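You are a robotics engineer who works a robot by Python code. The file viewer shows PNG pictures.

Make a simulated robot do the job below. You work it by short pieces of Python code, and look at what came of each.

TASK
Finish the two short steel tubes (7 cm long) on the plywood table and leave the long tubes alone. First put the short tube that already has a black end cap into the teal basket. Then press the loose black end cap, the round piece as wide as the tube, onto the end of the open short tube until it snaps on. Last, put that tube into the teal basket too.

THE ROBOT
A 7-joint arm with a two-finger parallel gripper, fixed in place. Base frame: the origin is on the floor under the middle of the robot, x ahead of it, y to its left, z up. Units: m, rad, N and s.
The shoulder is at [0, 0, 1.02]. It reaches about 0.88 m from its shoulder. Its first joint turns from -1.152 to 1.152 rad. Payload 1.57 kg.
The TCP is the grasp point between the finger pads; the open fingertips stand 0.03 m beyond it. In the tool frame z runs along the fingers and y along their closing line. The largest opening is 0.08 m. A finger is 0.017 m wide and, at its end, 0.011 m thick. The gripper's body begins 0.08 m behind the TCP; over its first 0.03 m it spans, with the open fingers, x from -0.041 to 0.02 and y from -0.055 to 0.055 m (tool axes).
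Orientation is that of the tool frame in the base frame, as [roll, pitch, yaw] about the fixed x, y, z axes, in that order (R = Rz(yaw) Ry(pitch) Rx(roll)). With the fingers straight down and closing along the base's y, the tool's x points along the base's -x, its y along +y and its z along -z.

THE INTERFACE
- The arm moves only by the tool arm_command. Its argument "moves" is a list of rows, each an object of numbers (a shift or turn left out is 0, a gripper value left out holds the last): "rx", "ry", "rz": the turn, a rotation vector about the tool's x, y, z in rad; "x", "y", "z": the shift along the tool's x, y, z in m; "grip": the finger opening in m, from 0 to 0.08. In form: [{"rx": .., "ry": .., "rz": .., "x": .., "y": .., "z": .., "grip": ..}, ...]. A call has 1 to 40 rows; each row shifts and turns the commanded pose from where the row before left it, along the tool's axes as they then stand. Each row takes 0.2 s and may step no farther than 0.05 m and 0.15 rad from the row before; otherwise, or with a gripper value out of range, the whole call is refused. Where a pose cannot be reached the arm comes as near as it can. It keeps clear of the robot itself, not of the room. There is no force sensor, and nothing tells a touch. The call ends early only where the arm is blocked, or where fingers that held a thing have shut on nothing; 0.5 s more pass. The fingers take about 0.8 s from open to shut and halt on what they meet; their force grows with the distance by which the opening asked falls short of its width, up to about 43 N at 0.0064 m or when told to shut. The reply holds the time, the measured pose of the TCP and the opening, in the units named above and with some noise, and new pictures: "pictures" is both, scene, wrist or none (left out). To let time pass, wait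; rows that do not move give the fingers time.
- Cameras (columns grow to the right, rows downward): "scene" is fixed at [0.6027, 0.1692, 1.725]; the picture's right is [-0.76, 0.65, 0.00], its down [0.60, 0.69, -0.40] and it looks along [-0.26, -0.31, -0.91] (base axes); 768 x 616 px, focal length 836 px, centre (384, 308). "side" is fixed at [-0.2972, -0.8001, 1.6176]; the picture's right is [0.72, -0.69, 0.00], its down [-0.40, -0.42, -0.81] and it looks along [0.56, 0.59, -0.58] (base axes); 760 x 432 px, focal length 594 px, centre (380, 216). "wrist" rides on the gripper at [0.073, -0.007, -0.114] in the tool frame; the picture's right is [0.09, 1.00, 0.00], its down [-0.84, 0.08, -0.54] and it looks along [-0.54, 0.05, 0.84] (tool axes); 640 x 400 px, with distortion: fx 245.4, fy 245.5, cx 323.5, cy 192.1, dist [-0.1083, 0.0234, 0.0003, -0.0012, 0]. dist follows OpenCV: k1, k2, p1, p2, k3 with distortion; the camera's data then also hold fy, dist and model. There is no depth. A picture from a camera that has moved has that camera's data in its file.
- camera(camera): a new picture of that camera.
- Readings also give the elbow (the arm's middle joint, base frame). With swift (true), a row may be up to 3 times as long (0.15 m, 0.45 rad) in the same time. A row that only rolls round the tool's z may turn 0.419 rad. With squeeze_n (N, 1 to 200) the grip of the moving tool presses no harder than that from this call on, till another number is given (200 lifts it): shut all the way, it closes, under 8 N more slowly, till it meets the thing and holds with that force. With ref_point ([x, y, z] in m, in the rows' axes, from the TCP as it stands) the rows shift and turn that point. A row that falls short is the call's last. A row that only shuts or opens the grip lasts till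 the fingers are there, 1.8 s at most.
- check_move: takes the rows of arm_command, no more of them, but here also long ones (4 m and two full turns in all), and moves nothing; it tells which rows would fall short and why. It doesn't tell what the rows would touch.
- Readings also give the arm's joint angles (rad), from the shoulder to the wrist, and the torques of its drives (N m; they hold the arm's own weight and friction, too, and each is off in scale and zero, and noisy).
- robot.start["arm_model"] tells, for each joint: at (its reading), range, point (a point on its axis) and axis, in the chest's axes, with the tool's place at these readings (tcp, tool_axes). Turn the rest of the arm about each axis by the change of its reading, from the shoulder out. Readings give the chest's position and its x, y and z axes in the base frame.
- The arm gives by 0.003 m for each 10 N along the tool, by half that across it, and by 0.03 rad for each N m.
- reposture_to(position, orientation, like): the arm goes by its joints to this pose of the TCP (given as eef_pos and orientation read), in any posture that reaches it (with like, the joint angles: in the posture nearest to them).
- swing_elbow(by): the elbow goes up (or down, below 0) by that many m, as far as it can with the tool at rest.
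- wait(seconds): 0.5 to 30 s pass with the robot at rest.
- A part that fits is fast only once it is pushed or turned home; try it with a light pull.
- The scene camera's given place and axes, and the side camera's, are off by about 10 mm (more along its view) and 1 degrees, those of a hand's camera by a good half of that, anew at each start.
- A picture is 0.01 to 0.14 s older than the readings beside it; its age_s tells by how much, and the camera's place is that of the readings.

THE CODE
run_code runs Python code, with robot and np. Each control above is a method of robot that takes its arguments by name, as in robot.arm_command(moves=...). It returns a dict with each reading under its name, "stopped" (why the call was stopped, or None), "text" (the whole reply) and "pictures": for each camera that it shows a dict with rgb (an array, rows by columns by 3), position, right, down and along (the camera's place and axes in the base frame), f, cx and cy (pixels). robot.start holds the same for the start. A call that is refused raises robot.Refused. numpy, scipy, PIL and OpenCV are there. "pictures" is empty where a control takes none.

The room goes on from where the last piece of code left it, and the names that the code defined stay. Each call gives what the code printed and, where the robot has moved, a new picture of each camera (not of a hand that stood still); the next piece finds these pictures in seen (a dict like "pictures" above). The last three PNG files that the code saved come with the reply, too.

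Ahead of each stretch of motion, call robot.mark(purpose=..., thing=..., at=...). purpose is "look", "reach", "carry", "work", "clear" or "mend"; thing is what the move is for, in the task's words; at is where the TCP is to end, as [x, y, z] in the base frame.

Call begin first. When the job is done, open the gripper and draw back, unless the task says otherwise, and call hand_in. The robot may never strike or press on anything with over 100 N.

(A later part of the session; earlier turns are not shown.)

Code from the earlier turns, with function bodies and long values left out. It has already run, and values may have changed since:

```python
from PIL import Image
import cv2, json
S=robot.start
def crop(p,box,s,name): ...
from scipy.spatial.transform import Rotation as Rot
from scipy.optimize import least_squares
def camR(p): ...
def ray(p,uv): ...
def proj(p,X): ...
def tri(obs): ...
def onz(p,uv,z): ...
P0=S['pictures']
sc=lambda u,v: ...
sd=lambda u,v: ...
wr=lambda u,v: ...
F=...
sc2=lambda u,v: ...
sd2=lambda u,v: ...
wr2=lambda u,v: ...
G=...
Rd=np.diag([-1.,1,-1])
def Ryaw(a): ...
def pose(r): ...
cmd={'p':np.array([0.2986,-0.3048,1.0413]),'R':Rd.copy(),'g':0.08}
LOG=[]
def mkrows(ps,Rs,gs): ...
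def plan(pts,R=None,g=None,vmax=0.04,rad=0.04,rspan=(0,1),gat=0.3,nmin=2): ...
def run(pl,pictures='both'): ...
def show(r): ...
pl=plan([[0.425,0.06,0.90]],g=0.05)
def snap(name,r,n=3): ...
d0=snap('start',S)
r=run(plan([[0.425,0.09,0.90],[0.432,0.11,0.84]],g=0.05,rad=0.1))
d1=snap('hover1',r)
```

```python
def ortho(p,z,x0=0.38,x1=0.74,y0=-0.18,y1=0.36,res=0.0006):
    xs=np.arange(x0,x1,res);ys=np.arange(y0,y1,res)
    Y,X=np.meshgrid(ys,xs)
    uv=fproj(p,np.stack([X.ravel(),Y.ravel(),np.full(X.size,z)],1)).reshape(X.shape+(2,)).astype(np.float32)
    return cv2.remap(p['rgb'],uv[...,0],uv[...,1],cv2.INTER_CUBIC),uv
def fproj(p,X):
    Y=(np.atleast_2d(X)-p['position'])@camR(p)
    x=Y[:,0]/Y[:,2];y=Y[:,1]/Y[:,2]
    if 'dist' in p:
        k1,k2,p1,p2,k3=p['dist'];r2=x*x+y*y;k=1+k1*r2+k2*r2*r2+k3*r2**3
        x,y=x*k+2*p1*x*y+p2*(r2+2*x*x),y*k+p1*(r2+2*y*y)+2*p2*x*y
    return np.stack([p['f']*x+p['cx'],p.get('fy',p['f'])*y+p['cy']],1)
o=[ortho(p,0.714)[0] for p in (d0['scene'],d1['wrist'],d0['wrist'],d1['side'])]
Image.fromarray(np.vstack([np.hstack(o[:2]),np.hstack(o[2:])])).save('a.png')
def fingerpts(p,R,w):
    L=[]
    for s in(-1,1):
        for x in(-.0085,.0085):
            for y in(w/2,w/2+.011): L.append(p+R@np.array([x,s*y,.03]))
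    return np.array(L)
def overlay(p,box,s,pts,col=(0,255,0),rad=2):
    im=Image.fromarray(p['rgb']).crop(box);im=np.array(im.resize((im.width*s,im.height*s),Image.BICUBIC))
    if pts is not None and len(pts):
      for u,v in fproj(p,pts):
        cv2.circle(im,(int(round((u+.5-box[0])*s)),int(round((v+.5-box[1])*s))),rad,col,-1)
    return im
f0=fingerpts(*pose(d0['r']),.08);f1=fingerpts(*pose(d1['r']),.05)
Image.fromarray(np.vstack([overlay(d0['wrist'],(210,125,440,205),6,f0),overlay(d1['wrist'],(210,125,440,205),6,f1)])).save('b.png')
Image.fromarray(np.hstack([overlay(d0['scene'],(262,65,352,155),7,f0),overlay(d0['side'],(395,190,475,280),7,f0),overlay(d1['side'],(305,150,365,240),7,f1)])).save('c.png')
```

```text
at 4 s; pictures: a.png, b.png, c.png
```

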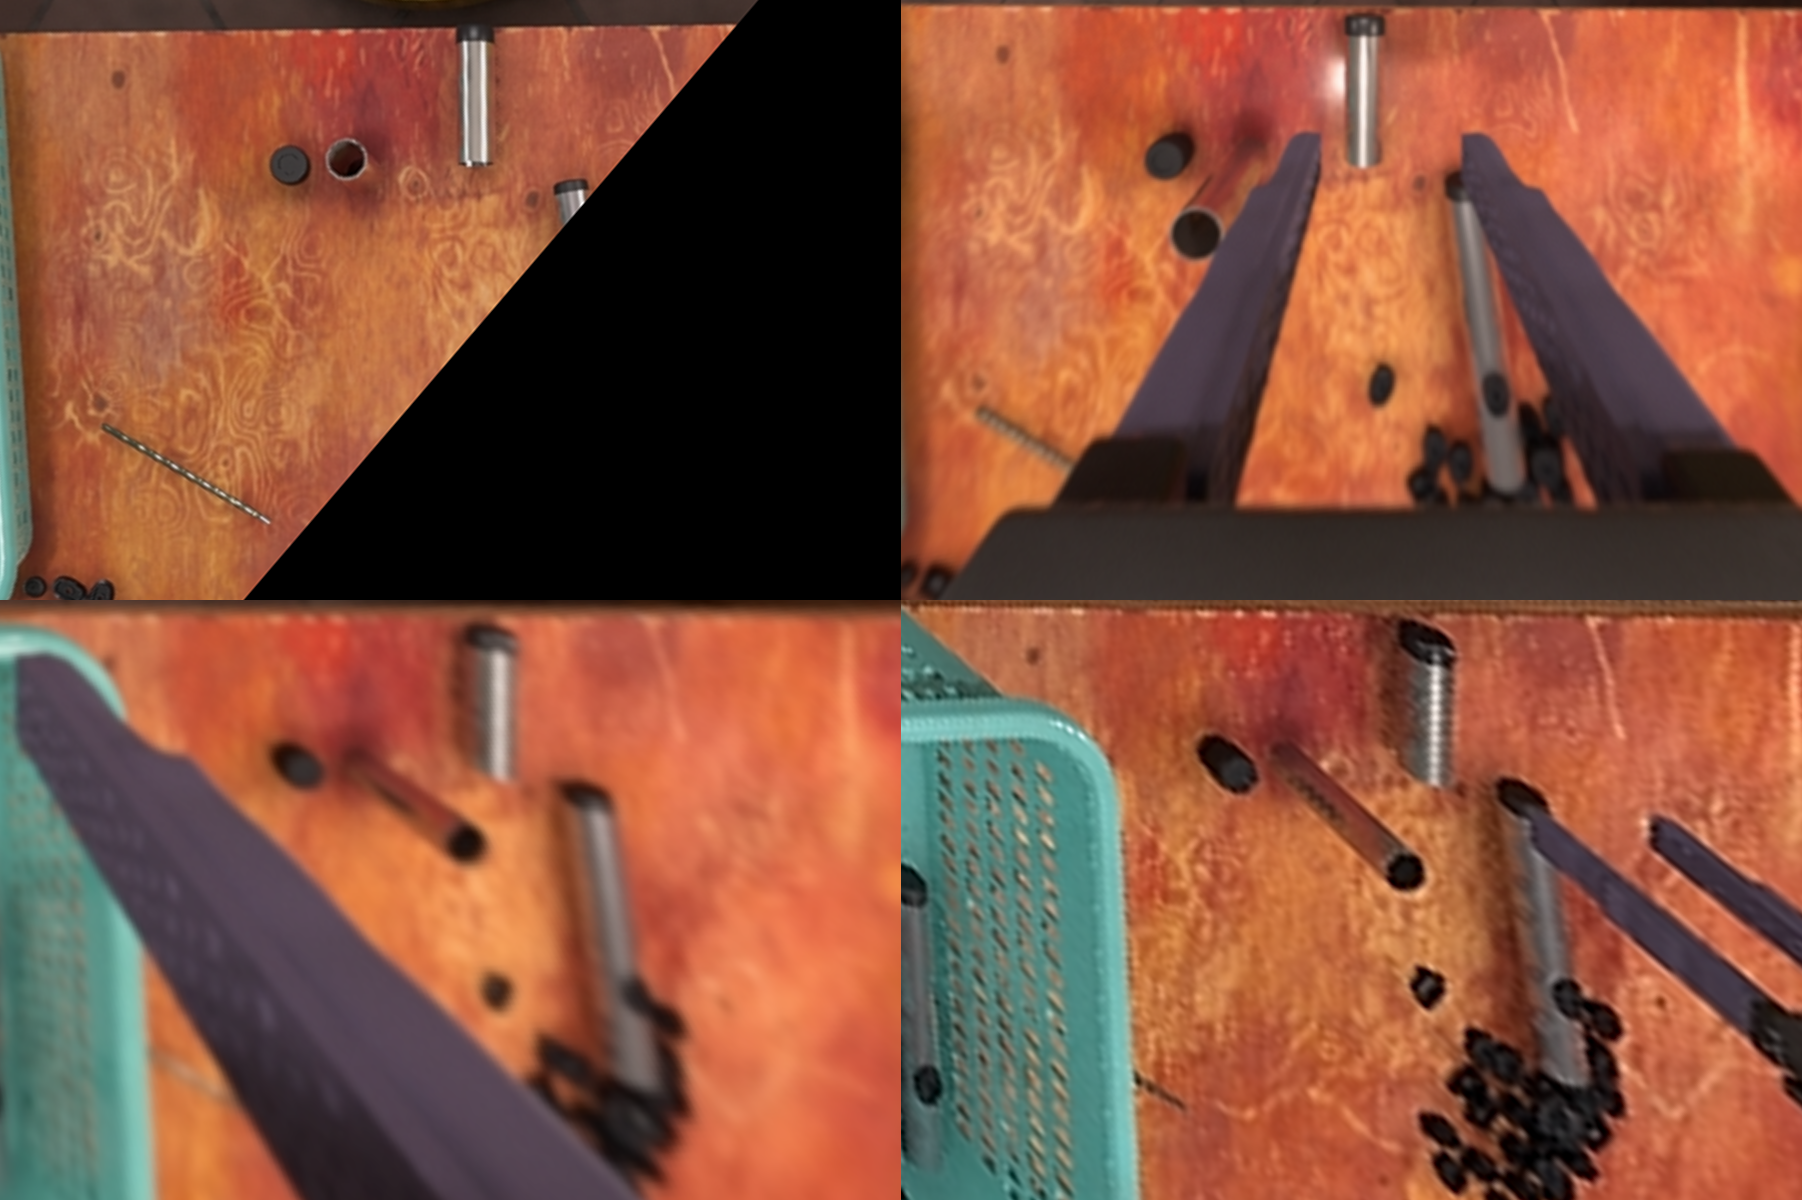

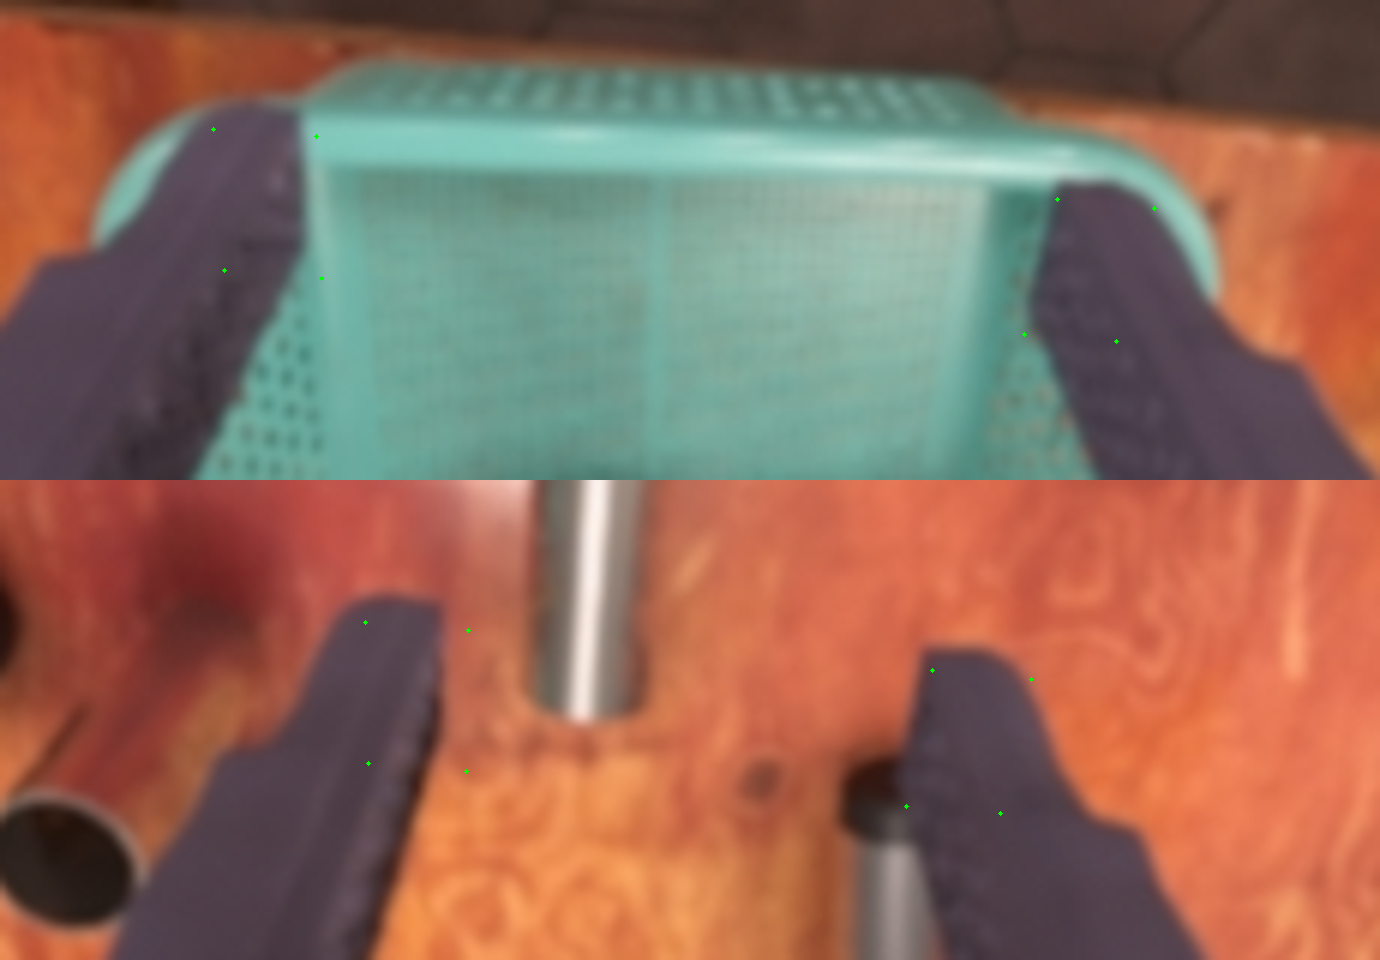

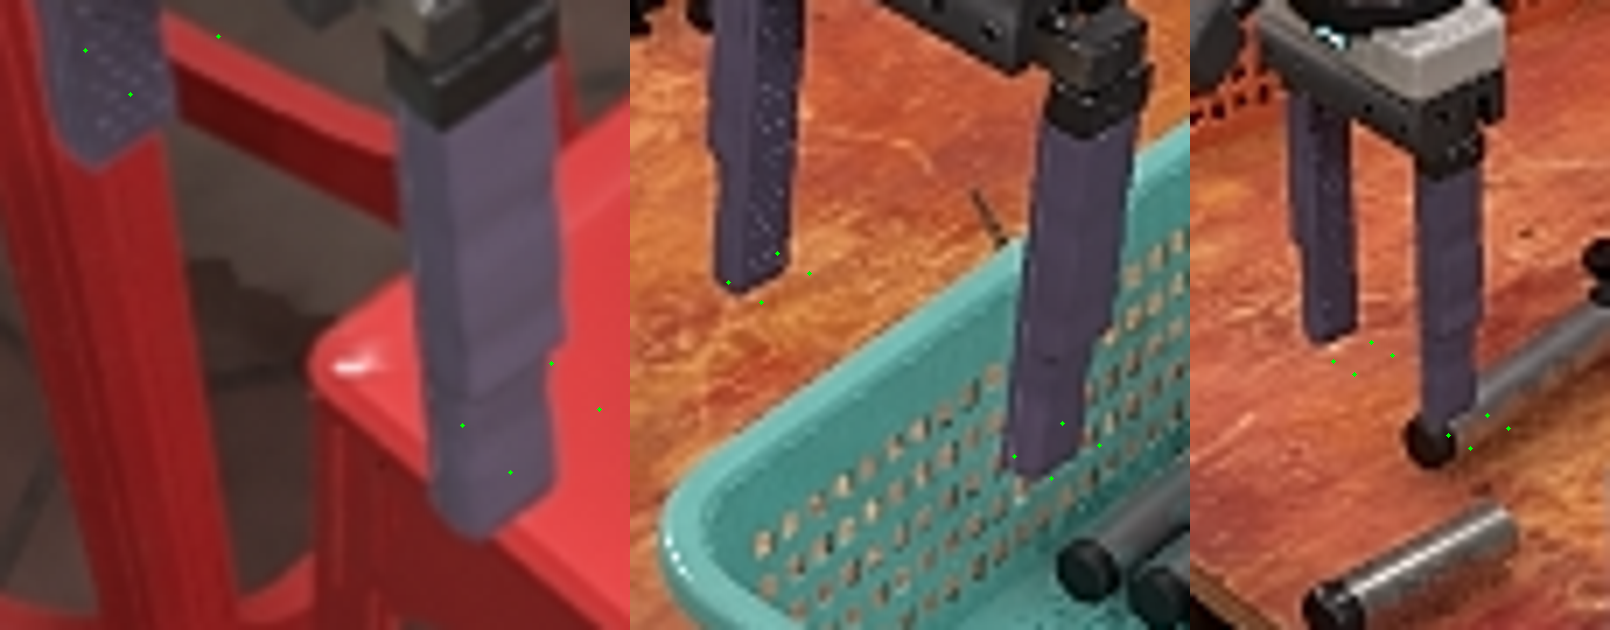

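```python
CI={'scene':0,'side':6,'wrist':12}
th=np.zeros(22);th[18]=0.714;th[19]=0.03;th[20]=0.0085;th[21]=0.001
def cor(i,c,t=None):
    t=th if t is None else t
    p=LOG[i][c];k=CI[c];R=camR(p);q=dict(p)
    R2=R@Rot.from_rotvec(t[k:k+3]).as_matrix()
    q['position']=p['position']+R@t[k+3:k+6];q['right'],q['down'],q['along']=R2.T
    return q
def rays(p,uv):
    K=np.array([[p['f'],0,p['cx']],[0,p.get('fy',p['f']),p['cy']],[0,0,1.]])
    n=cv2.undistortPointsIter(np.array(uv,float).reshape(-1,1,2),K,np.array(p.get('dist',np.zeros(5)),float),None,None,(3,30,1e-9))[:,0]
    return np.c_[n,np.ones(len(n))]@camR(p).T
def onzs(p,uv,z):
    v=rays(p,uv);o=p['position'];return o+v*((z-o[2])/v[:,2])[:,None]
def px(box,s,u,v): return np.array([box[0]+u/s-.5,box[1]+v/s-.5])
A=lambda u,v:(0,'scene',px((340,456),6,u,v));B=lambda u,v:(0,'side',px((305,165),8,u,v));C=lambda u,v:(0,'wrist',px((430,145),7,u,v))
A2=lambda u,v:(0,'scene',px((0,150),3,u,v));B2=lambda u,v:(0,'side',px((380,170),4,u,v));C2=lambda u,v:(0,'wrist',px((200,120),4,u,v))
D=lambda u,v:(1,'wrist',px((130,40),3,u,v))
FEAT={'tubetop':[A(290,292),B(516,420),C(381,455),D(273,444)],'captop':[A(166,170),B(599,638),C(170,322),D(206,337)],
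'b1':[A2(254,724),B2(635,405),C2(403,521)],'b2':[A2(304,762),B2(590,385),C2(451,517)],'b3':[A2(328,811),B2(558,362),C2(488,524)],
'b4':[A2(380,863),B2(508,337),C2(544,523)],'b5':[A2(419,905),B2(472,319),C2(585,522)],
'plug':[B(642,321),C(321,652),D(540,631)],'longplug':[B(484,210),C(513,664),D(684,648)]}
# finger corners: (snap,cam,pixel,sign x,sign y)
FC=[(0,'wrist',px((210,125),6,300,107),1,-1),(0,'wrist',px((210,125),6,305,245),-1,-1),(0,'wrist',px((210,125),6,1057,180),1,1),(0,'wrist',px((210,125),6,1028,305),-1,1),
(1,'wrist',px((210,125),6,440,121),1,-1),(1,'wrist',px((210,125),6,924,167),1,1),
(0,'scene',px((262,65),7,95,174),-1,-1),(0,'scene',px((262,65),7,178,120),1,-1),
(0,'side',px((395,190),7,742-630,296),1,1),(0,'side',px((395,190),7,790-630,269),-1,1),
(1,'side',px((305,150),7,1322-1190,345),1,1),(1,'side',px((305,150),7,1358-1190,328),-1,1)]
PAIRS=[]
def resid(t,det=False):
    cams={}
    def cm(i,c):
        if (i,c) not in cams:cams[i,c]=cor(i,c,t)
        return cams[i,c]
    out={}
    pr=np.r_[t[0:3]/.015,t[3:6]/[.01,.01,.02],t[6:9]/.015,t[9:12]/[.01,.01,.02],t[12:15]/.01,t[15:18]/[.005,.005,.008],(t[19]-.03)/.0007,(t[20]-.0085)/.0005,(t[21]-.001)/.002]
    out['prior']=pr
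    e=[]
    for k,o in FEAT.items():
        X=tri([(cm(i,c),uv) for i,c,uv in o])[0]
        e+=[(fproj(cm(i,c),X)[0]-uv)/.5 for i,c,uv in o]
    out['feat']=np.ravel(e)
    e=[]
    for i,c,uv,sx,sy in FC:
        p,R=tcp(i);X=p+R@np.array([sx*t[20],sy*(LOG[i]['r']['width']/2+t[21]),t[19]])
        e.append((fproj(cm(i,c),X)[0]-uv)/.5)
    out['fing']=np.ravel(e)
    for n,(a,b,ua,ub,pl) in enumerate(PAIRS):
        X=onzs(cm(*a),ua,t[18] if pl=='t' else 0)
        out[(n,a,b,pl)]=((fproj(cm(*b),X)-ub)/(.5*max(1,np.sqrt(len(ua)/30)))).ravel()
    return out if det else np.concatenate(list(out.values()))
def tcp(i): return pose(LOG[i]['r'])
def solve():
    global th,cov
    s=least_squares(resid,th,loss='soft_l1',x_scale=.01);th=s.x;cov=np.linalg.inv(s.jac.T@s.jac)
    print('th',th,'\nsd',np.sqrt(np.diag(cov)))
    print({k:(len(v)//2,round(float(np.sqrt(np.mean(v**2))),2)) for k,v in resid(th,True).items()})
solve()
def match(a,b,pl='t',win=20,srch=8,thr=.75,step=20,**kw):
    z=th[18] if pl=='t' else 0
    I=[];U=[];M=[]
    for v in(a,b):
        p=cor(*v);im,uv=ortho(p,z,**kw);f=im.astype(np.float32)
        h,w=p['rgb'].shape[:2]
        m=(uv[...,0]>2)&(uv[...,0]<w-3)&(uv[...,1]>2)&(uv[...,1]<h-3)
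        if pl=='t': m&=(f[...,0]>110)&(f[...,0]>f[...,2]*1.25)&(f[...,0]>f[...,1]*1.15)
        else: m&=(f.max(2)-f.min(2)<30)&(f.max(2)<125)&(f[...,0]>=f[...,2]-2)&(f.max(2)>25)
        g=np.log(f[...,1]+20);g=cv2.GaussianBlur(g,(0,0),1.5)-cv2.GaussianBlur(g,(0,0),6)
        I.append(g);U.append(uv);M.append(m)
    ua=[];ub=[];H,W=I[0].shape;e=win+srch
    for y in range(e,H-e,step):
        for x in range(e,W-e,step):
            if M[0][y-win-4:y+win+5,x-win-4:x+win+5].mean()<.985 or M[1][y-win-4:y+win+5,x-win-4:x+win+5].mean()<.985:continue
            c=cv2.matchTemplate(I[1][y-e:y+e+1,x-e:x+e+1],I[0][y-win:y+win+1,x-win:x+win+1],cv2.TM_CCOEFF_NORMED)
            j,i=np.unravel_index(c.argmax(),c.shape)
            if c.max()<thr or min(i,j)==0 or max(i,j)==2*srch:continue
            dx=i-srch+.5*(c[j,i-1]-c[j,i+1])/(c[j,i-1]-2*c[j,i]+c[j,i+1]);dy=j-srch+.5*(c[j-1,i]-c[j+1,i])/(c[j-1,i]-2*c[j,i]+c[j+1,i])
            ua.append(U[0][y,x]);ub.append([cv2.getRectSubPix(np.ascontiguousarray(U[1][...,k]),(1,1),(float(x+dx),float(y+dy)))[0,0] for k in(0,1)])
    print(a,b,pl,len(ua))
    if len(ua)>2:PAIRS.append((a,b,np.array(ua,float),np.array(ub,float),pl))
TK=dict(x0=.37,x1=.85,y0=-.75,y1=.5,res=.001)
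FK=dict(x0=-.3,x1=.55,y0=-1.0,y1=.6,res=.003)
def allm():
    PAIRS.clear()
    for a,b in [((1,'wrist'),(0,'scene')),((1,'wrist'),(0,'wrist')),((1,'wrist'),(0,'side')),((0,'scene'),(0,'wrist')),((0,'scene'),(1,'side')),((1,'side'),(0,'wrist'))]:
        match(a,b,win=14,step=12,**TK)
    for a,b in [((0,'scene'),(1,'wrist')),((0,'scene'),(0,'wrist')),((1,'wrist'),(0,'wrist')),((0,'scene'),(0,'side'))]:
        match(a,b,'f',srch=10,**FK)
allm();solve();allm();solve()
for k,o in FEAT.items():print(k,*tri([(cor(i,c),uv) for i,c,uv in o]))
```

```text
Traceback (most recent call last):
  File "code6", line 59, in <module>
    solve()
    ~~~~~^^
  File "code6", line 56, in solve
    s=least_squares(resid,th,loss='soft_l1',x_scale=.01);th=s.x;cov=np.linalg.inv(s.jac.T@s.jac)
                                                                    ~~~~~~~~~~~~~^^^^^^^^^^^^^^^
numpy.linalg.LinAlgError: Singular matrix
at 4 s; pictures: none, as the robot has not moved
```

```python
def solve():
    global th,cov
    s=least_squares(lambda t:np.r_[resid(t),(t[18]-.714)/.02],th,loss='soft_l1',x_scale=.01);th=s.x;cov=np.linalg.pinv(s.jac.T@s.jac)
    print('th',th,'\nsd',np.sqrt(np.diag(cov)))
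    print({k:(len(v)//2,round(float(np.sqrt(np.mean(v**2))),2)) for k,v in resid(th,True).items()})
th[18]=.714
solve()
def match(a,b,pl='t',win=20,srch=8,thr=.75,step=20,**kw):
    z=th[18] if pl=='t' else 0
    I=[];U=[];M=[]
    for v in(a,b):
        p=cor(*v);im,uv=ortho(p,z,**kw);f=im.astype(np.float32)
        h,w=p['rgb'].shape[:2]
        m=(uv[...,0]>2)&(uv[...,0]<w-3)&(uv[...,1]>2)&(uv[...,1]<h-3)
        if pl=='t': m&=(f[...,0]>110)&(f[...,0]>f[...,2]*1.25)&(f[...,0]>f[...,1]*1.15)
        else: m&=(f.max(2)-f.min(2)<35)&(f.max(2)<125)&(f[...,0]>=f[...,2]+3)&(f.max(2)>25)
        g=np.log(f[...,1]+20);g=cv2.GaussianBlur(g,(0,0),1.5)-cv2.GaussianBlur(g,(0,0),5)
        I.append(g);U.append(uv);M.append(m)
    ua=[];ub=[];H,W=I[0].shape;e=win+srch
    for y in range(e,H-e,step):
        for x in range(e,W-e,step):
            if M[0][y-win-4:y+win+5,x-win-4:x+win+5].mean()<.985 or M[1][y-win-4:y+win+5,x-win-4:x+win+5].mean()<.985:continue
            c=cv2.matchTemplate(I[1][y-e:y+e+1,x-e:x+e+1],I[0][y-win:y+win+1,x-win:x+win+1],cv2.TM_CCOEFF_NORMED)
            j,i=np.unravel_index(c.argmax(),c.shape)
            if c.max()<thr or min(i,j)==0 or max(i,j)==2*srch:continue
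            dx=i-srch+.5*(c[j,i-1]-c[j,i+1])/(c[j,i-1]-2*c[j,i]+c[j,i+1]);dy=j-srch+.5*(c[j-1,i]-c[j+1,i])/(c[j-1,i]-2*c[j,i]+c[j+1,i])
            ua.append(U[0][y,x]);ub.append([cv2.getRectSubPix(np.ascontiguousarray(U[1][...,k]),(1,1),(float(x+dx),float(y+dy)))[0,0] for k in(0,1)])
    print(a,b,pl,len(ua))
    if len(ua)>2:PAIRS.append((a,b,np.array(ua,float),np.array(ub,float),pl))
TK=dict(x0=.37,x1=.85,y0=-.75,y1=.36,res=.001)
FK=dict(x0=-.3,x1=.55,y0=-1.0,y1=.6,res=.003)
def allm():
    PAIRS.clear()
    for a,b in [((1,'wrist'),(0,'scene')),((1,'wrist'),(0,'wrist')),((1,'wrist'),(0,'side')),((0,'scene'),(0,'wrist')),((0,'scene'),(1,'side')),((1,'side'),(0,'wrist'))]:
        match(a,b,win=14,step=12,**TK)
    for a,b in [((0,'scene'),(1,'wrist')),((0,'scene'),(0,'wrist')),((1,'wrist'),(0,'wrist')),((0,'scene'),(0,'side'))]:
        match(a,b,'f',srch=10,**FK)
allm();solve();allm();solve()
for k,o in FEAT.items():print(k,*tri([(cor(i,c),uv) for i,c,uv in o]))
```

```text
th [ 0.0114  0.0047  0.0025  0.0005 -0.0018 -0.0016 -0.0094  0.0149 -0.0201 -0.0113 -0.0072  0.009   0.0065  0.0014 -0.0071  0.0009  0.0044 -0.0017
  0.714   0.0301  0.0081  0.0015] 
sd [0.0082 0.0073 0.0026 0.0067 0.008  0.0019 0.003  0.0025 0.0058 0.0032 0.0037 0.0047 0.0052 0.0027 0.0034 0.0005 0.001  0.0019 0.02   0.0007 0.0002
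 0.0005]
{'prior': (10, 0.63), 'feat': (29, 0.26), 'fing': (12, 0.97)}
(1, 'wrist') (0, 'scene') t 240
(1, 'wrist') (0, 'wrist') t 185
(1, 'wrist') (0, 'side') t 193
(0, 'scene') (0, 'wrist') t 183
(0, 'scene') (1, 'side') t 236
(1, 'side') (0, 'wrist') t 281
(0, 'scene') (1, 'wrist') f 0
(0, 'scene') (0, 'wrist') f 0
(1, 'wrist') (0, 'wrist') f 9
(0, 'scene') (0, 'side') f 0
th [ 0.0184  0.0057  0.0053 -0.0005  0.0053 -0.0012 -0.0089  0.0136 -0.0192 -0.0089 -0.0068  0.0104  0.0085  0.0018 -0.0054  0.0008  0.0045 -0.0001
  0.7189  0.0299  0.0081  0.001 ] 
sd [0.0023 0.0021 0.0007 0.002  0.0022 0.0009 0.0013 0.0013 0.0014 0.0019 0.0018 0.001  0.0013 0.0003 0.0008 0.0002 0.0005 0.0009 0.001  0.0007 0.0002
 0.0003]
{'prior': (10, 0.65), 'feat': (29, 0.57), 'fing': (12, 1.06), (0, (1, 'wrist'), (0, 'scene'), 't'): (240, 0.15), (1, (1, 'wrist'), (0, 'wrist'), 't'): (185, 0.15), (2, (1, 'wrist'), (0, 'side'), 't'): (193, 0.11), (3, (0, 'scene'), (0, 'wrist'), 't'): (183, 0.13), (4, (0, 'scene'), (1, 'side'), 't'): (236, 0.08), (5, (1, 'side'), (0, 'wrist'), 't'): (281, 0.13), (6, (1, 'wrist'), (0, 'wrist'), 'f'): (9, 1.03)}
(1, 'wrist') (0, 'scene') t 251
(1, 'wrist') (0, 'wrist') t 221
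(1, 'wrist') (0, 'side') t 237
(0, 'scene') (0, 'wrist') t 178
(0, 'scene') (1, 'side') t 259
(1, 'side') (0, 'wrist') t 292
(0, 'scene') (1, 'wrist') f 0
(0, 'scene') (0, 'wrist') f 0
(1, 'wrist') (0, 'wrist') f 9
(0, 'scene') (0, 'side') f 0
th [ 0.0187  0.0058  0.0053 -0.0006  0.0056 -0.0012 -0.0087  0.0135 -0.0193 -0.0088 -0.0067  0.0104  0.0083  0.0019 -0.0055  0.0008  0.0045 -0.0003
  0.7191  0.0299  0.0081  0.001 ] 
sd [0.0023 0.0021 0.0007 0.002  0.0022 0.0009 0.0013 0.0013 0.0013 0.0019 0.0018 0.001  0.0013 0.0004 0.0008 0.0002 0.0005 0.0009 0.0009 0.0007 0.0002
 0.0003]
{'prior': (10, 0.65), 'feat': (29, 0.56), 'fing': (12, 1.07), (0, (1, 'wrist'), (0, 'scene'), 't'): (251, 0.17), (1, (1, 'wrist'), (0, 'wrist'), 't'): (221, 0.14), (2, (1, 'wrist'), (0, 'side'), 't'): (237, 0.09), (3, (0, 'scene'), (0, 'wrist'), 't'): (178, 0.13), (4, (0, 'scene'), (1, 'side'), 't'): (259, 0.07), (5, (1, 'side'), (0, 'wrist'), 't'): (292, 0.13), (6, (1, 'wrist'), (0, 'wrist'), 'f'): (9, 0.95)}
tubetop [0.4739 0.0314 0.7889] [0.0002 0.0008 0.0005 0.0007]
captop [ 0.4688 -0.0108  0.7345] [0.0004 0.0011 0.0008 0.0006]
b1 [ 0.6582 -0.3245  0.7462] [0.0005 0.0004 0.0005]
b2 [ 0.6521 -0.2972  0.7466] [0.0002 0.001  0.0011]
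b3 [ 0.656  -0.2739  0.7461] [0.0002 0.0007 0.0008]
b4 [ 0.6521 -0.2414  0.7465] [0.0003 0.0008 0.0011]
b5 [ 0.65   -0.2172  0.7458] [0.0003 0.0011 0.0013]
plug [0.6035 0.1098 0.723 ] [0.0002 0.0002 0.0004]
longplug [0.5884 0.1699 0.742 ] [0.0011 0.0006 0.0006]
at 4 s; pictures: none, as the robot has not moved
```

```python
zt=th[18]
w1=cor(1,'wrist');s0=cor(0,'scene');sd0=cor(0,'side')
for nm,uv in dict(capL=(511,125),capR=(589,128),capend=(550,103),tL=(516,160),tR=(578,162),eL=(505,355),eR=(561,358)).items(): print(nm,onz(w1,D(*uv)[2],zt+.0115))
for nm,uv in dict(c1=(775,318),c2=(848,402),e1=(505,570),e2=(572,645)).items(): print(nm,onz(s0,A(*uv)[2],zt+.0115))
def circ(c,r,n=36,R=np.eye(3)):
    a=np.linspace(0,2*np.pi,n,endpoint=False);return np.array(c)+np.c_[r*np.cos(a),r*np.sin(a),0*a]@R.T
T=np.array([.4739,.0314,.7889]);Cp=np.array([.4688,-.0108,.7345])
pts=np.vstack([circ(T,.011),circ([*T[:2],zt],.011),circ(Cp,.0115),circ([*Cp[:2],zt],.01)])
Image.fromarray(np.hstack([overlay(w1,(180,130,260,205),11,pts,rad=1),overlay(w1,(180,130,260,205),11,None)])).save('a.png')
def gam(im,g=.55): return (255*(im/255.)**g).astype(np.uint8)
Image.fromarray(np.hstack([overlay(s0,(350,468,410,538),12,pts,rad=1),gam(overlay(s0,(350,468,410,538),12,None))])).save('b.png')
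Image.fromarray(np.hstack([overlay(sd0,(355,208,395,258),18,pts,rad=1),gam(overlay(sd0,(355,208,395,258),18,None))])).save('c.png')
```

```text
capL [0.3952 0.088  0.7306]
capR [0.3939 0.1104 0.7306]
capend [0.3882 0.0987 0.7306]
tL [0.4049 0.09   0.7306]
tR [0.4037 0.1081 0.7306]
eL [0.4679 0.0896 0.7306]
eR [0.4672 0.1084 0.7306]
c1 [0.397  0.0887 0.7306]
c2 [0.3974 0.1098 0.7306]
e1 [0.4693 0.0895 0.7306]
e2 [0.469  0.1083 0.7306]
at 4 s; pictures: a.png, b.png, c.png
```

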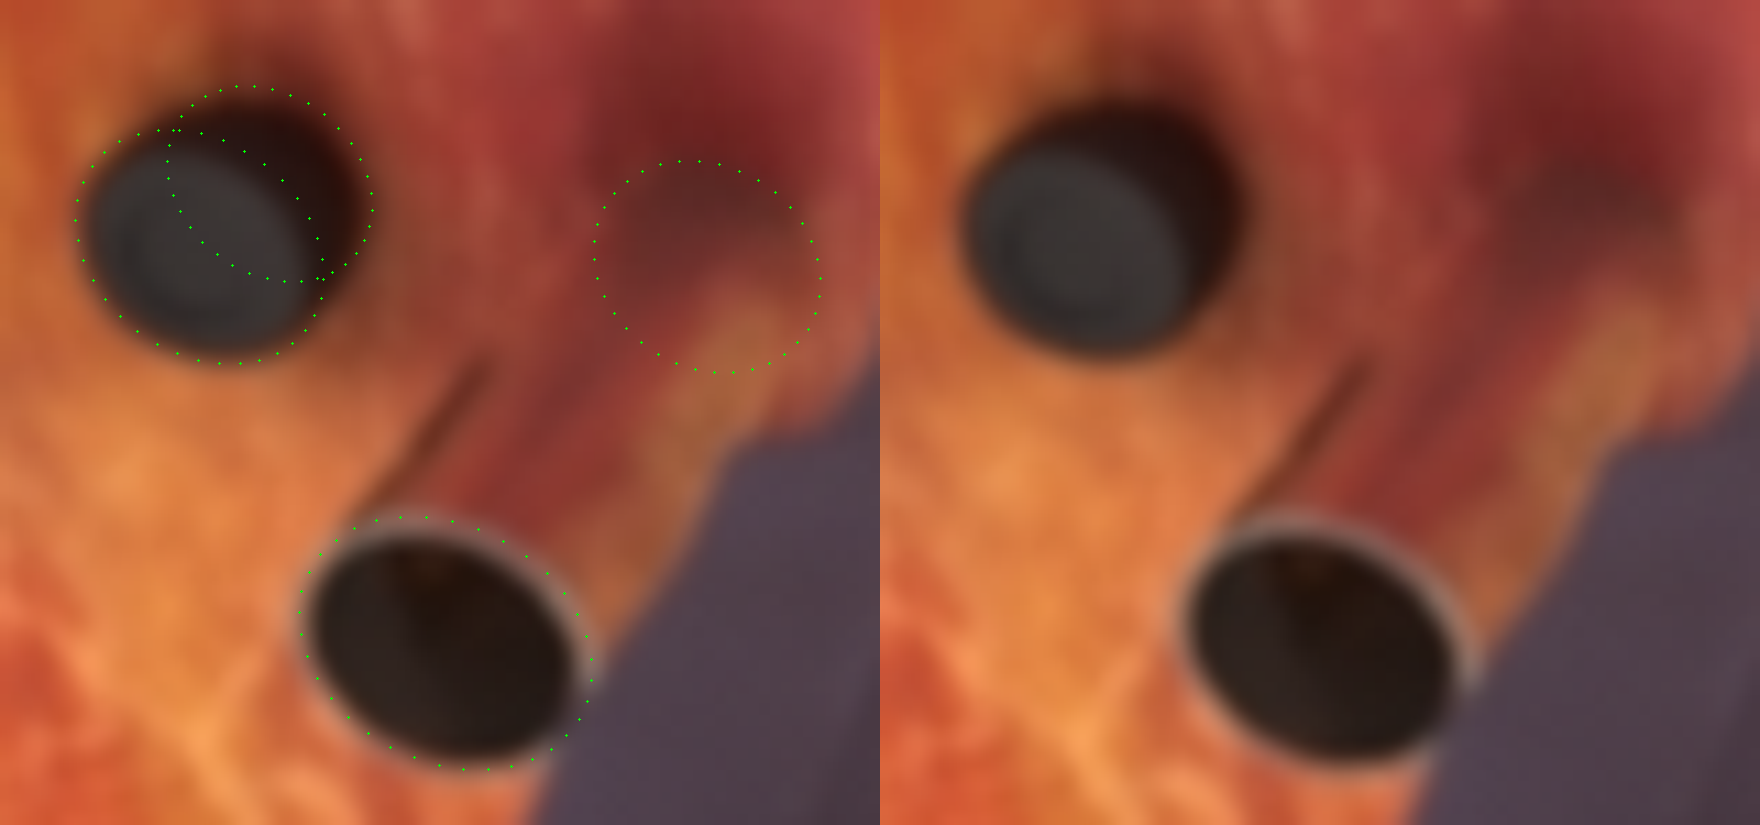

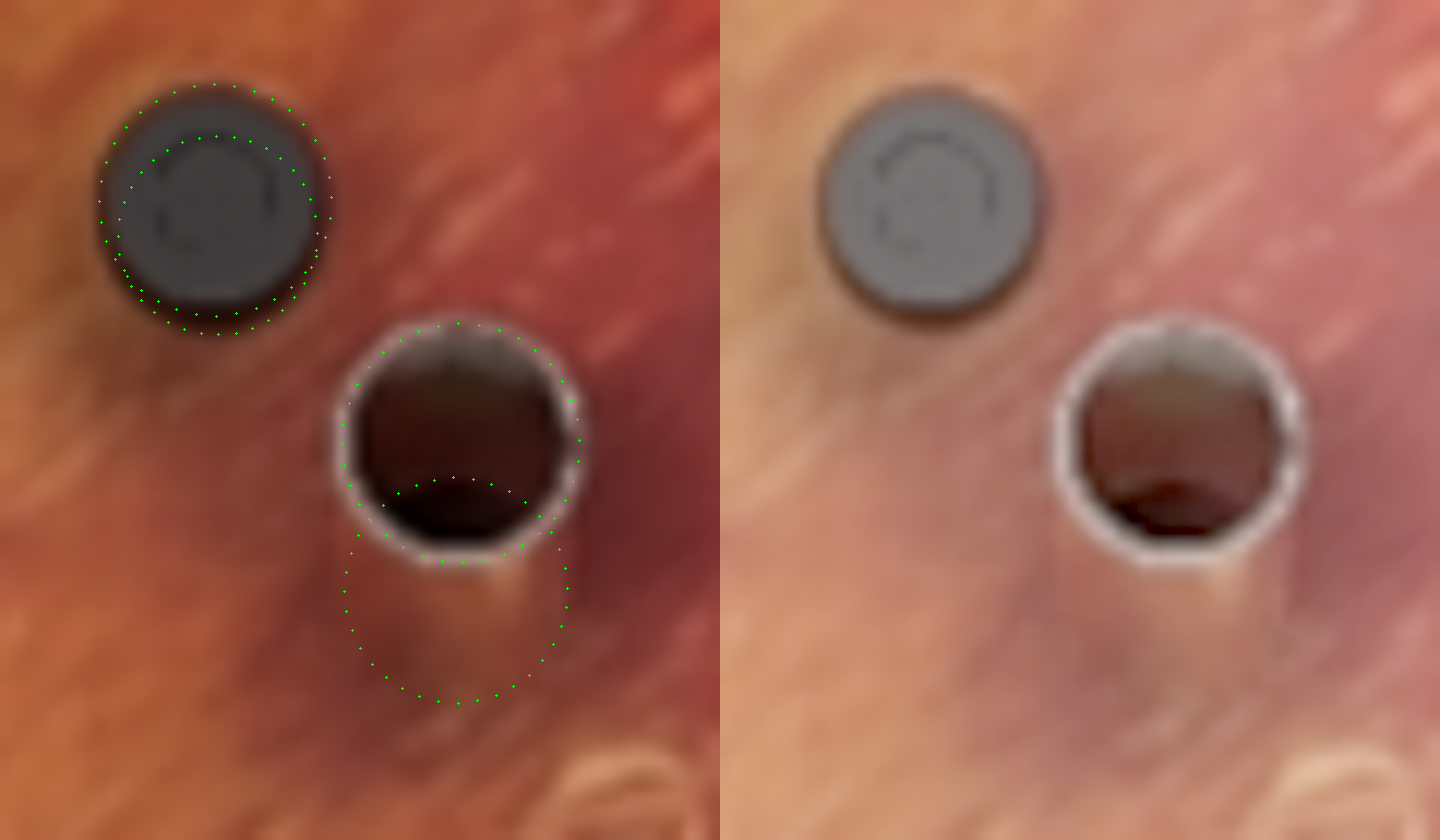

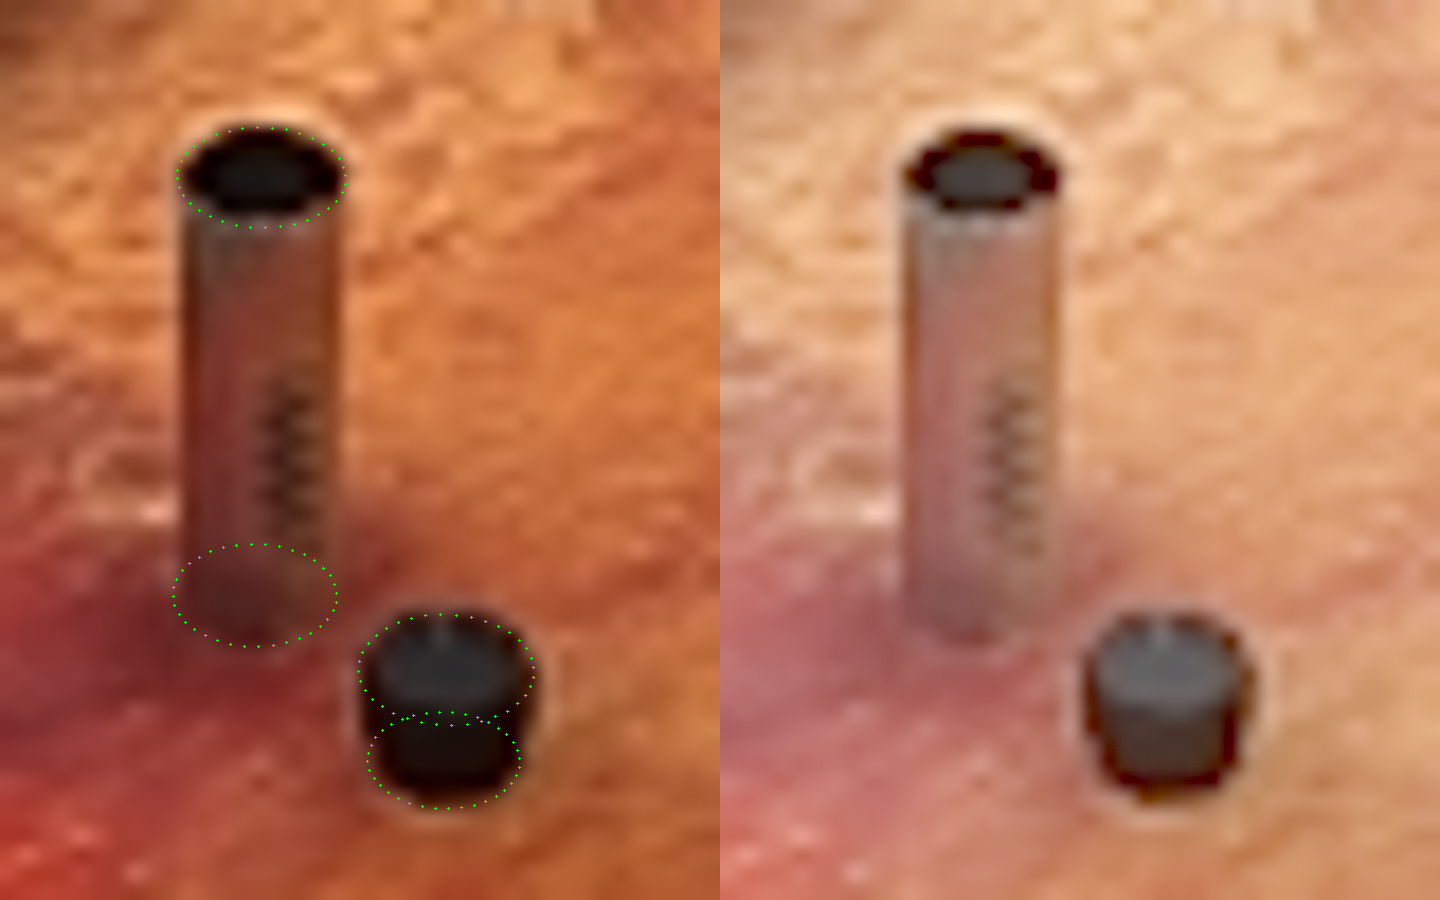

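```python
def run(pl,**kw):
    rows=mkrows(*pl)
    r=robot.arm_command(moves=rows,**kw)
    cmd['p'],cmd['R']=pl[0][-1],pl[1][-1]
    show(r);return r
robot.mark(purpose='reach',thing='short tube with the black end cap',at=[0.431,0.099,0.753])
r=run(plan([[0.431,0.098,0.795],[0.431,0.098,0.7535]],vmax=0.025))
d2=snap('grasp1',r)
Image.fromarray(gam(overlay(d2['wrist'],(100,100,420,300),4,None),.7)).save('a.png')
Image.fromarray(overlay(cor(2,'side'),(305,180,405,260),10,fingerpts(*tcp(2),.052))).save('b.png')
```

```text
t 5.2 pos [0.4296, 0.0974, 0.7508] cmd [0.431  0.098  0.7535] ori [-3.138, -0.002, 3.141] w 0.05 stopped None 
 tq [-0.27, -10.85, -7.41, -1.71, -0.07, 0.01, 0.0] q [-0.225, 0.616, 0.529, 1.538, -0.005, 0.461, 0.229]
campos [array([0.3588, 0.0909, 0.8674]), array([0.3588, 0.0909, 0.8674]), array([0.3588, 0.0909, 0.8674])]
at 5 s; pictures: scene, wrist, side, a.png, b.png
```

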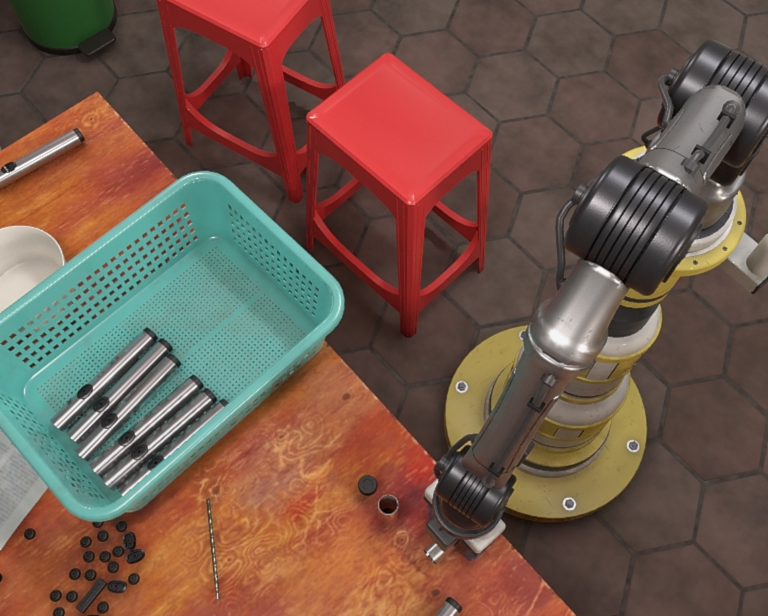

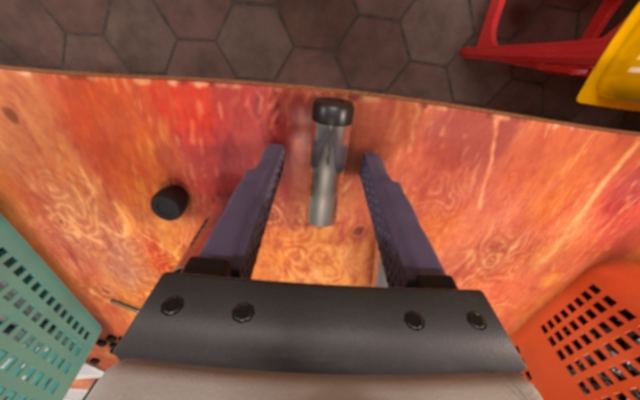

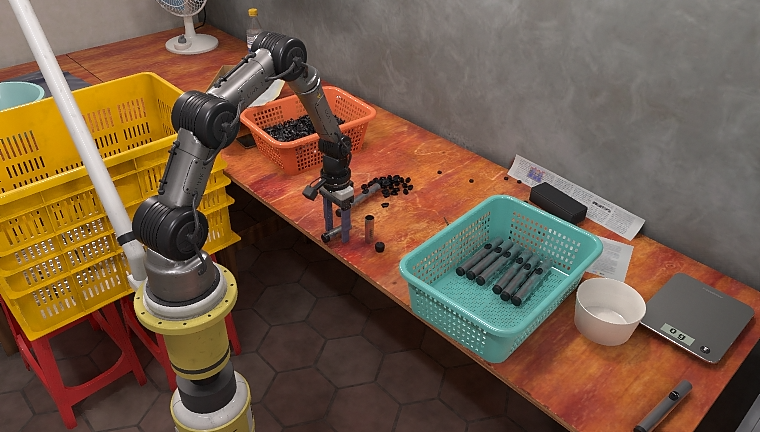

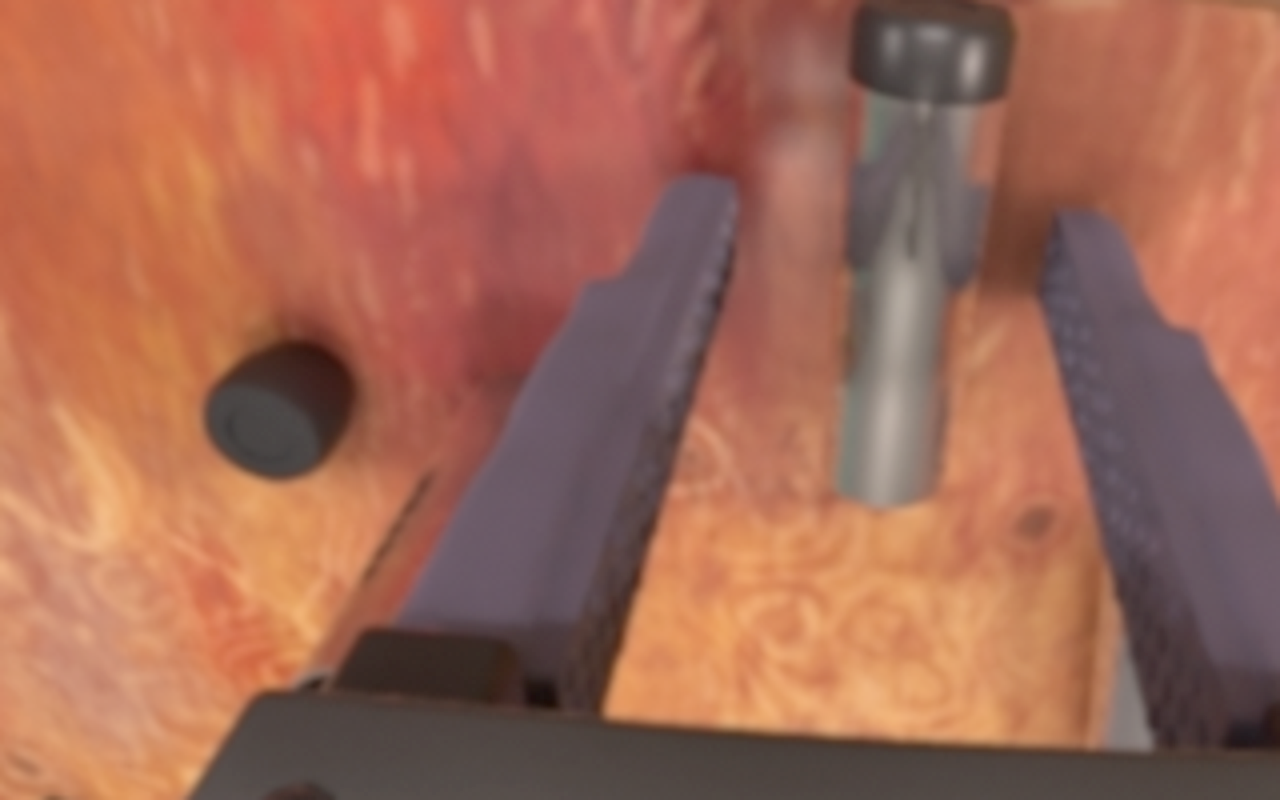

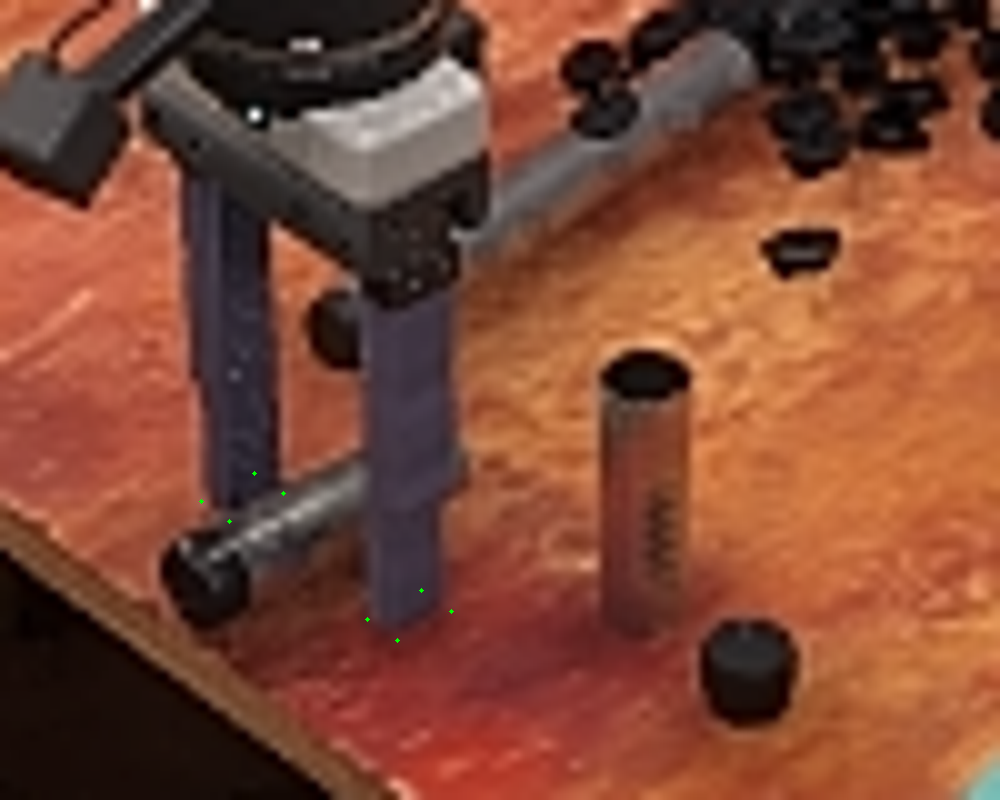

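```python
r=robot.arm_command(moves=[{'grip':0.0}],squeeze_n=20);show(r)
d3=snap('closed1',r)
for nm,uv in dict(floorNR=(640,268),floorNL=(948,535),floorFR=(75,725),cap1=(455,545),cap3=(528,625),cap5=(635,727)).items():print(nm,onz(s0,A2(*uv)[2],zt+(.003 if 'floor' in nm else .013)))
for k,o in {'rimNR':[A2(600,78),B2(497,655)],'rimNL':[A2(1015,460),B2(88,395)],'rimFL':[A2(295,1095),B2(485,105)],'c1':[A2(457,547),B2(546,524)],'c3':[A2(529,627),B2(468,477)],'c4':[A2(594,690),B2(400,443)]}.items():print(k,*tri([(cor(i,c),uv) for i,c,uv in o]))
for d in LOG:
    p,R=pose(d['r']);print(d['name'],R.T@(d['wrist']['position']-p),Rot.from_matrix(R.T@camR(d['wrist'])).as_rotvec())
Image.fromarray(overlay(s0,(0,150,380,540),3,np.array([[x,y,zt+.003] for x in(.43,.47,.51) for y in(-.33,-.26)]),(255,0,0),4)).save('a.png')
Image.fromarray(gam(overlay(d3['wrist'],(140,175,200,230),16,None),.45)).save('b.png')
```

```text
t 7.2 pos [0.4296, 0.0974, 0.7506] cmd [0.431  0.098  0.7535] ori [-3.138, -0.002, 3.141] w 0.0217 stopped None 
 tq [-0.33, -11.26, -7.28, -1.55, -0.08, 0.0, 0.03] q [-0.225, 0.616, 0.529, 1.538, -0.005, 0.461, 0.23]
campos [array([0.3588, 0.0909, 0.8672]), array([0.3588, 0.0909, 0.8672]), array([0.3588, 0.0909, 0.8672])]
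floorNR [ 0.4073 -0.4092  0.7221]
floorNL [ 0.3849 -0.2134  0.7221]
floorFR [ 0.7168 -0.3861  0.7221]
cap1 [ 0.5501 -0.3448  0.7321]
cap3 [ 0.5477 -0.2938  0.7321]
cap5 [ 0.5404 -0.2271  0.7321]
rimNR [ 0.3836 -0.4269  0.8309] [0.0058 0.0058]
rimNL [ 0.3682 -0.179   0.83  ] [0.0006 0.0006]
rimFL [ 0.7193 -0.156   0.8338] [0.0026 0.0026]
c1 [ 0.5511 -0.3416  0.7376] [0.0013 0.0013]
c3 [ 0.5493 -0.2914  0.7376] [0.0015 0.0015]
c4 [ 0.5444 -0.2499  0.7373] [0.0005 0.0005]
start [ 0.0718 -0.0066 -0.1155] [-0.4645 -0.4231  1.4359]
hover1 [ 0.0719 -0.0079 -0.1156] [-0.4637 -0.4223  1.436 ]
grasp1 [ 0.071  -0.007  -0.1164] [-0.4635 -0.4219  1.4334]
closed1 [ 0.071  -0.007  -0.1164] [-0.4638 -0.4223  1.4333]
at 7 s; pictures: scene, wrist, side, a.png, b.png
```

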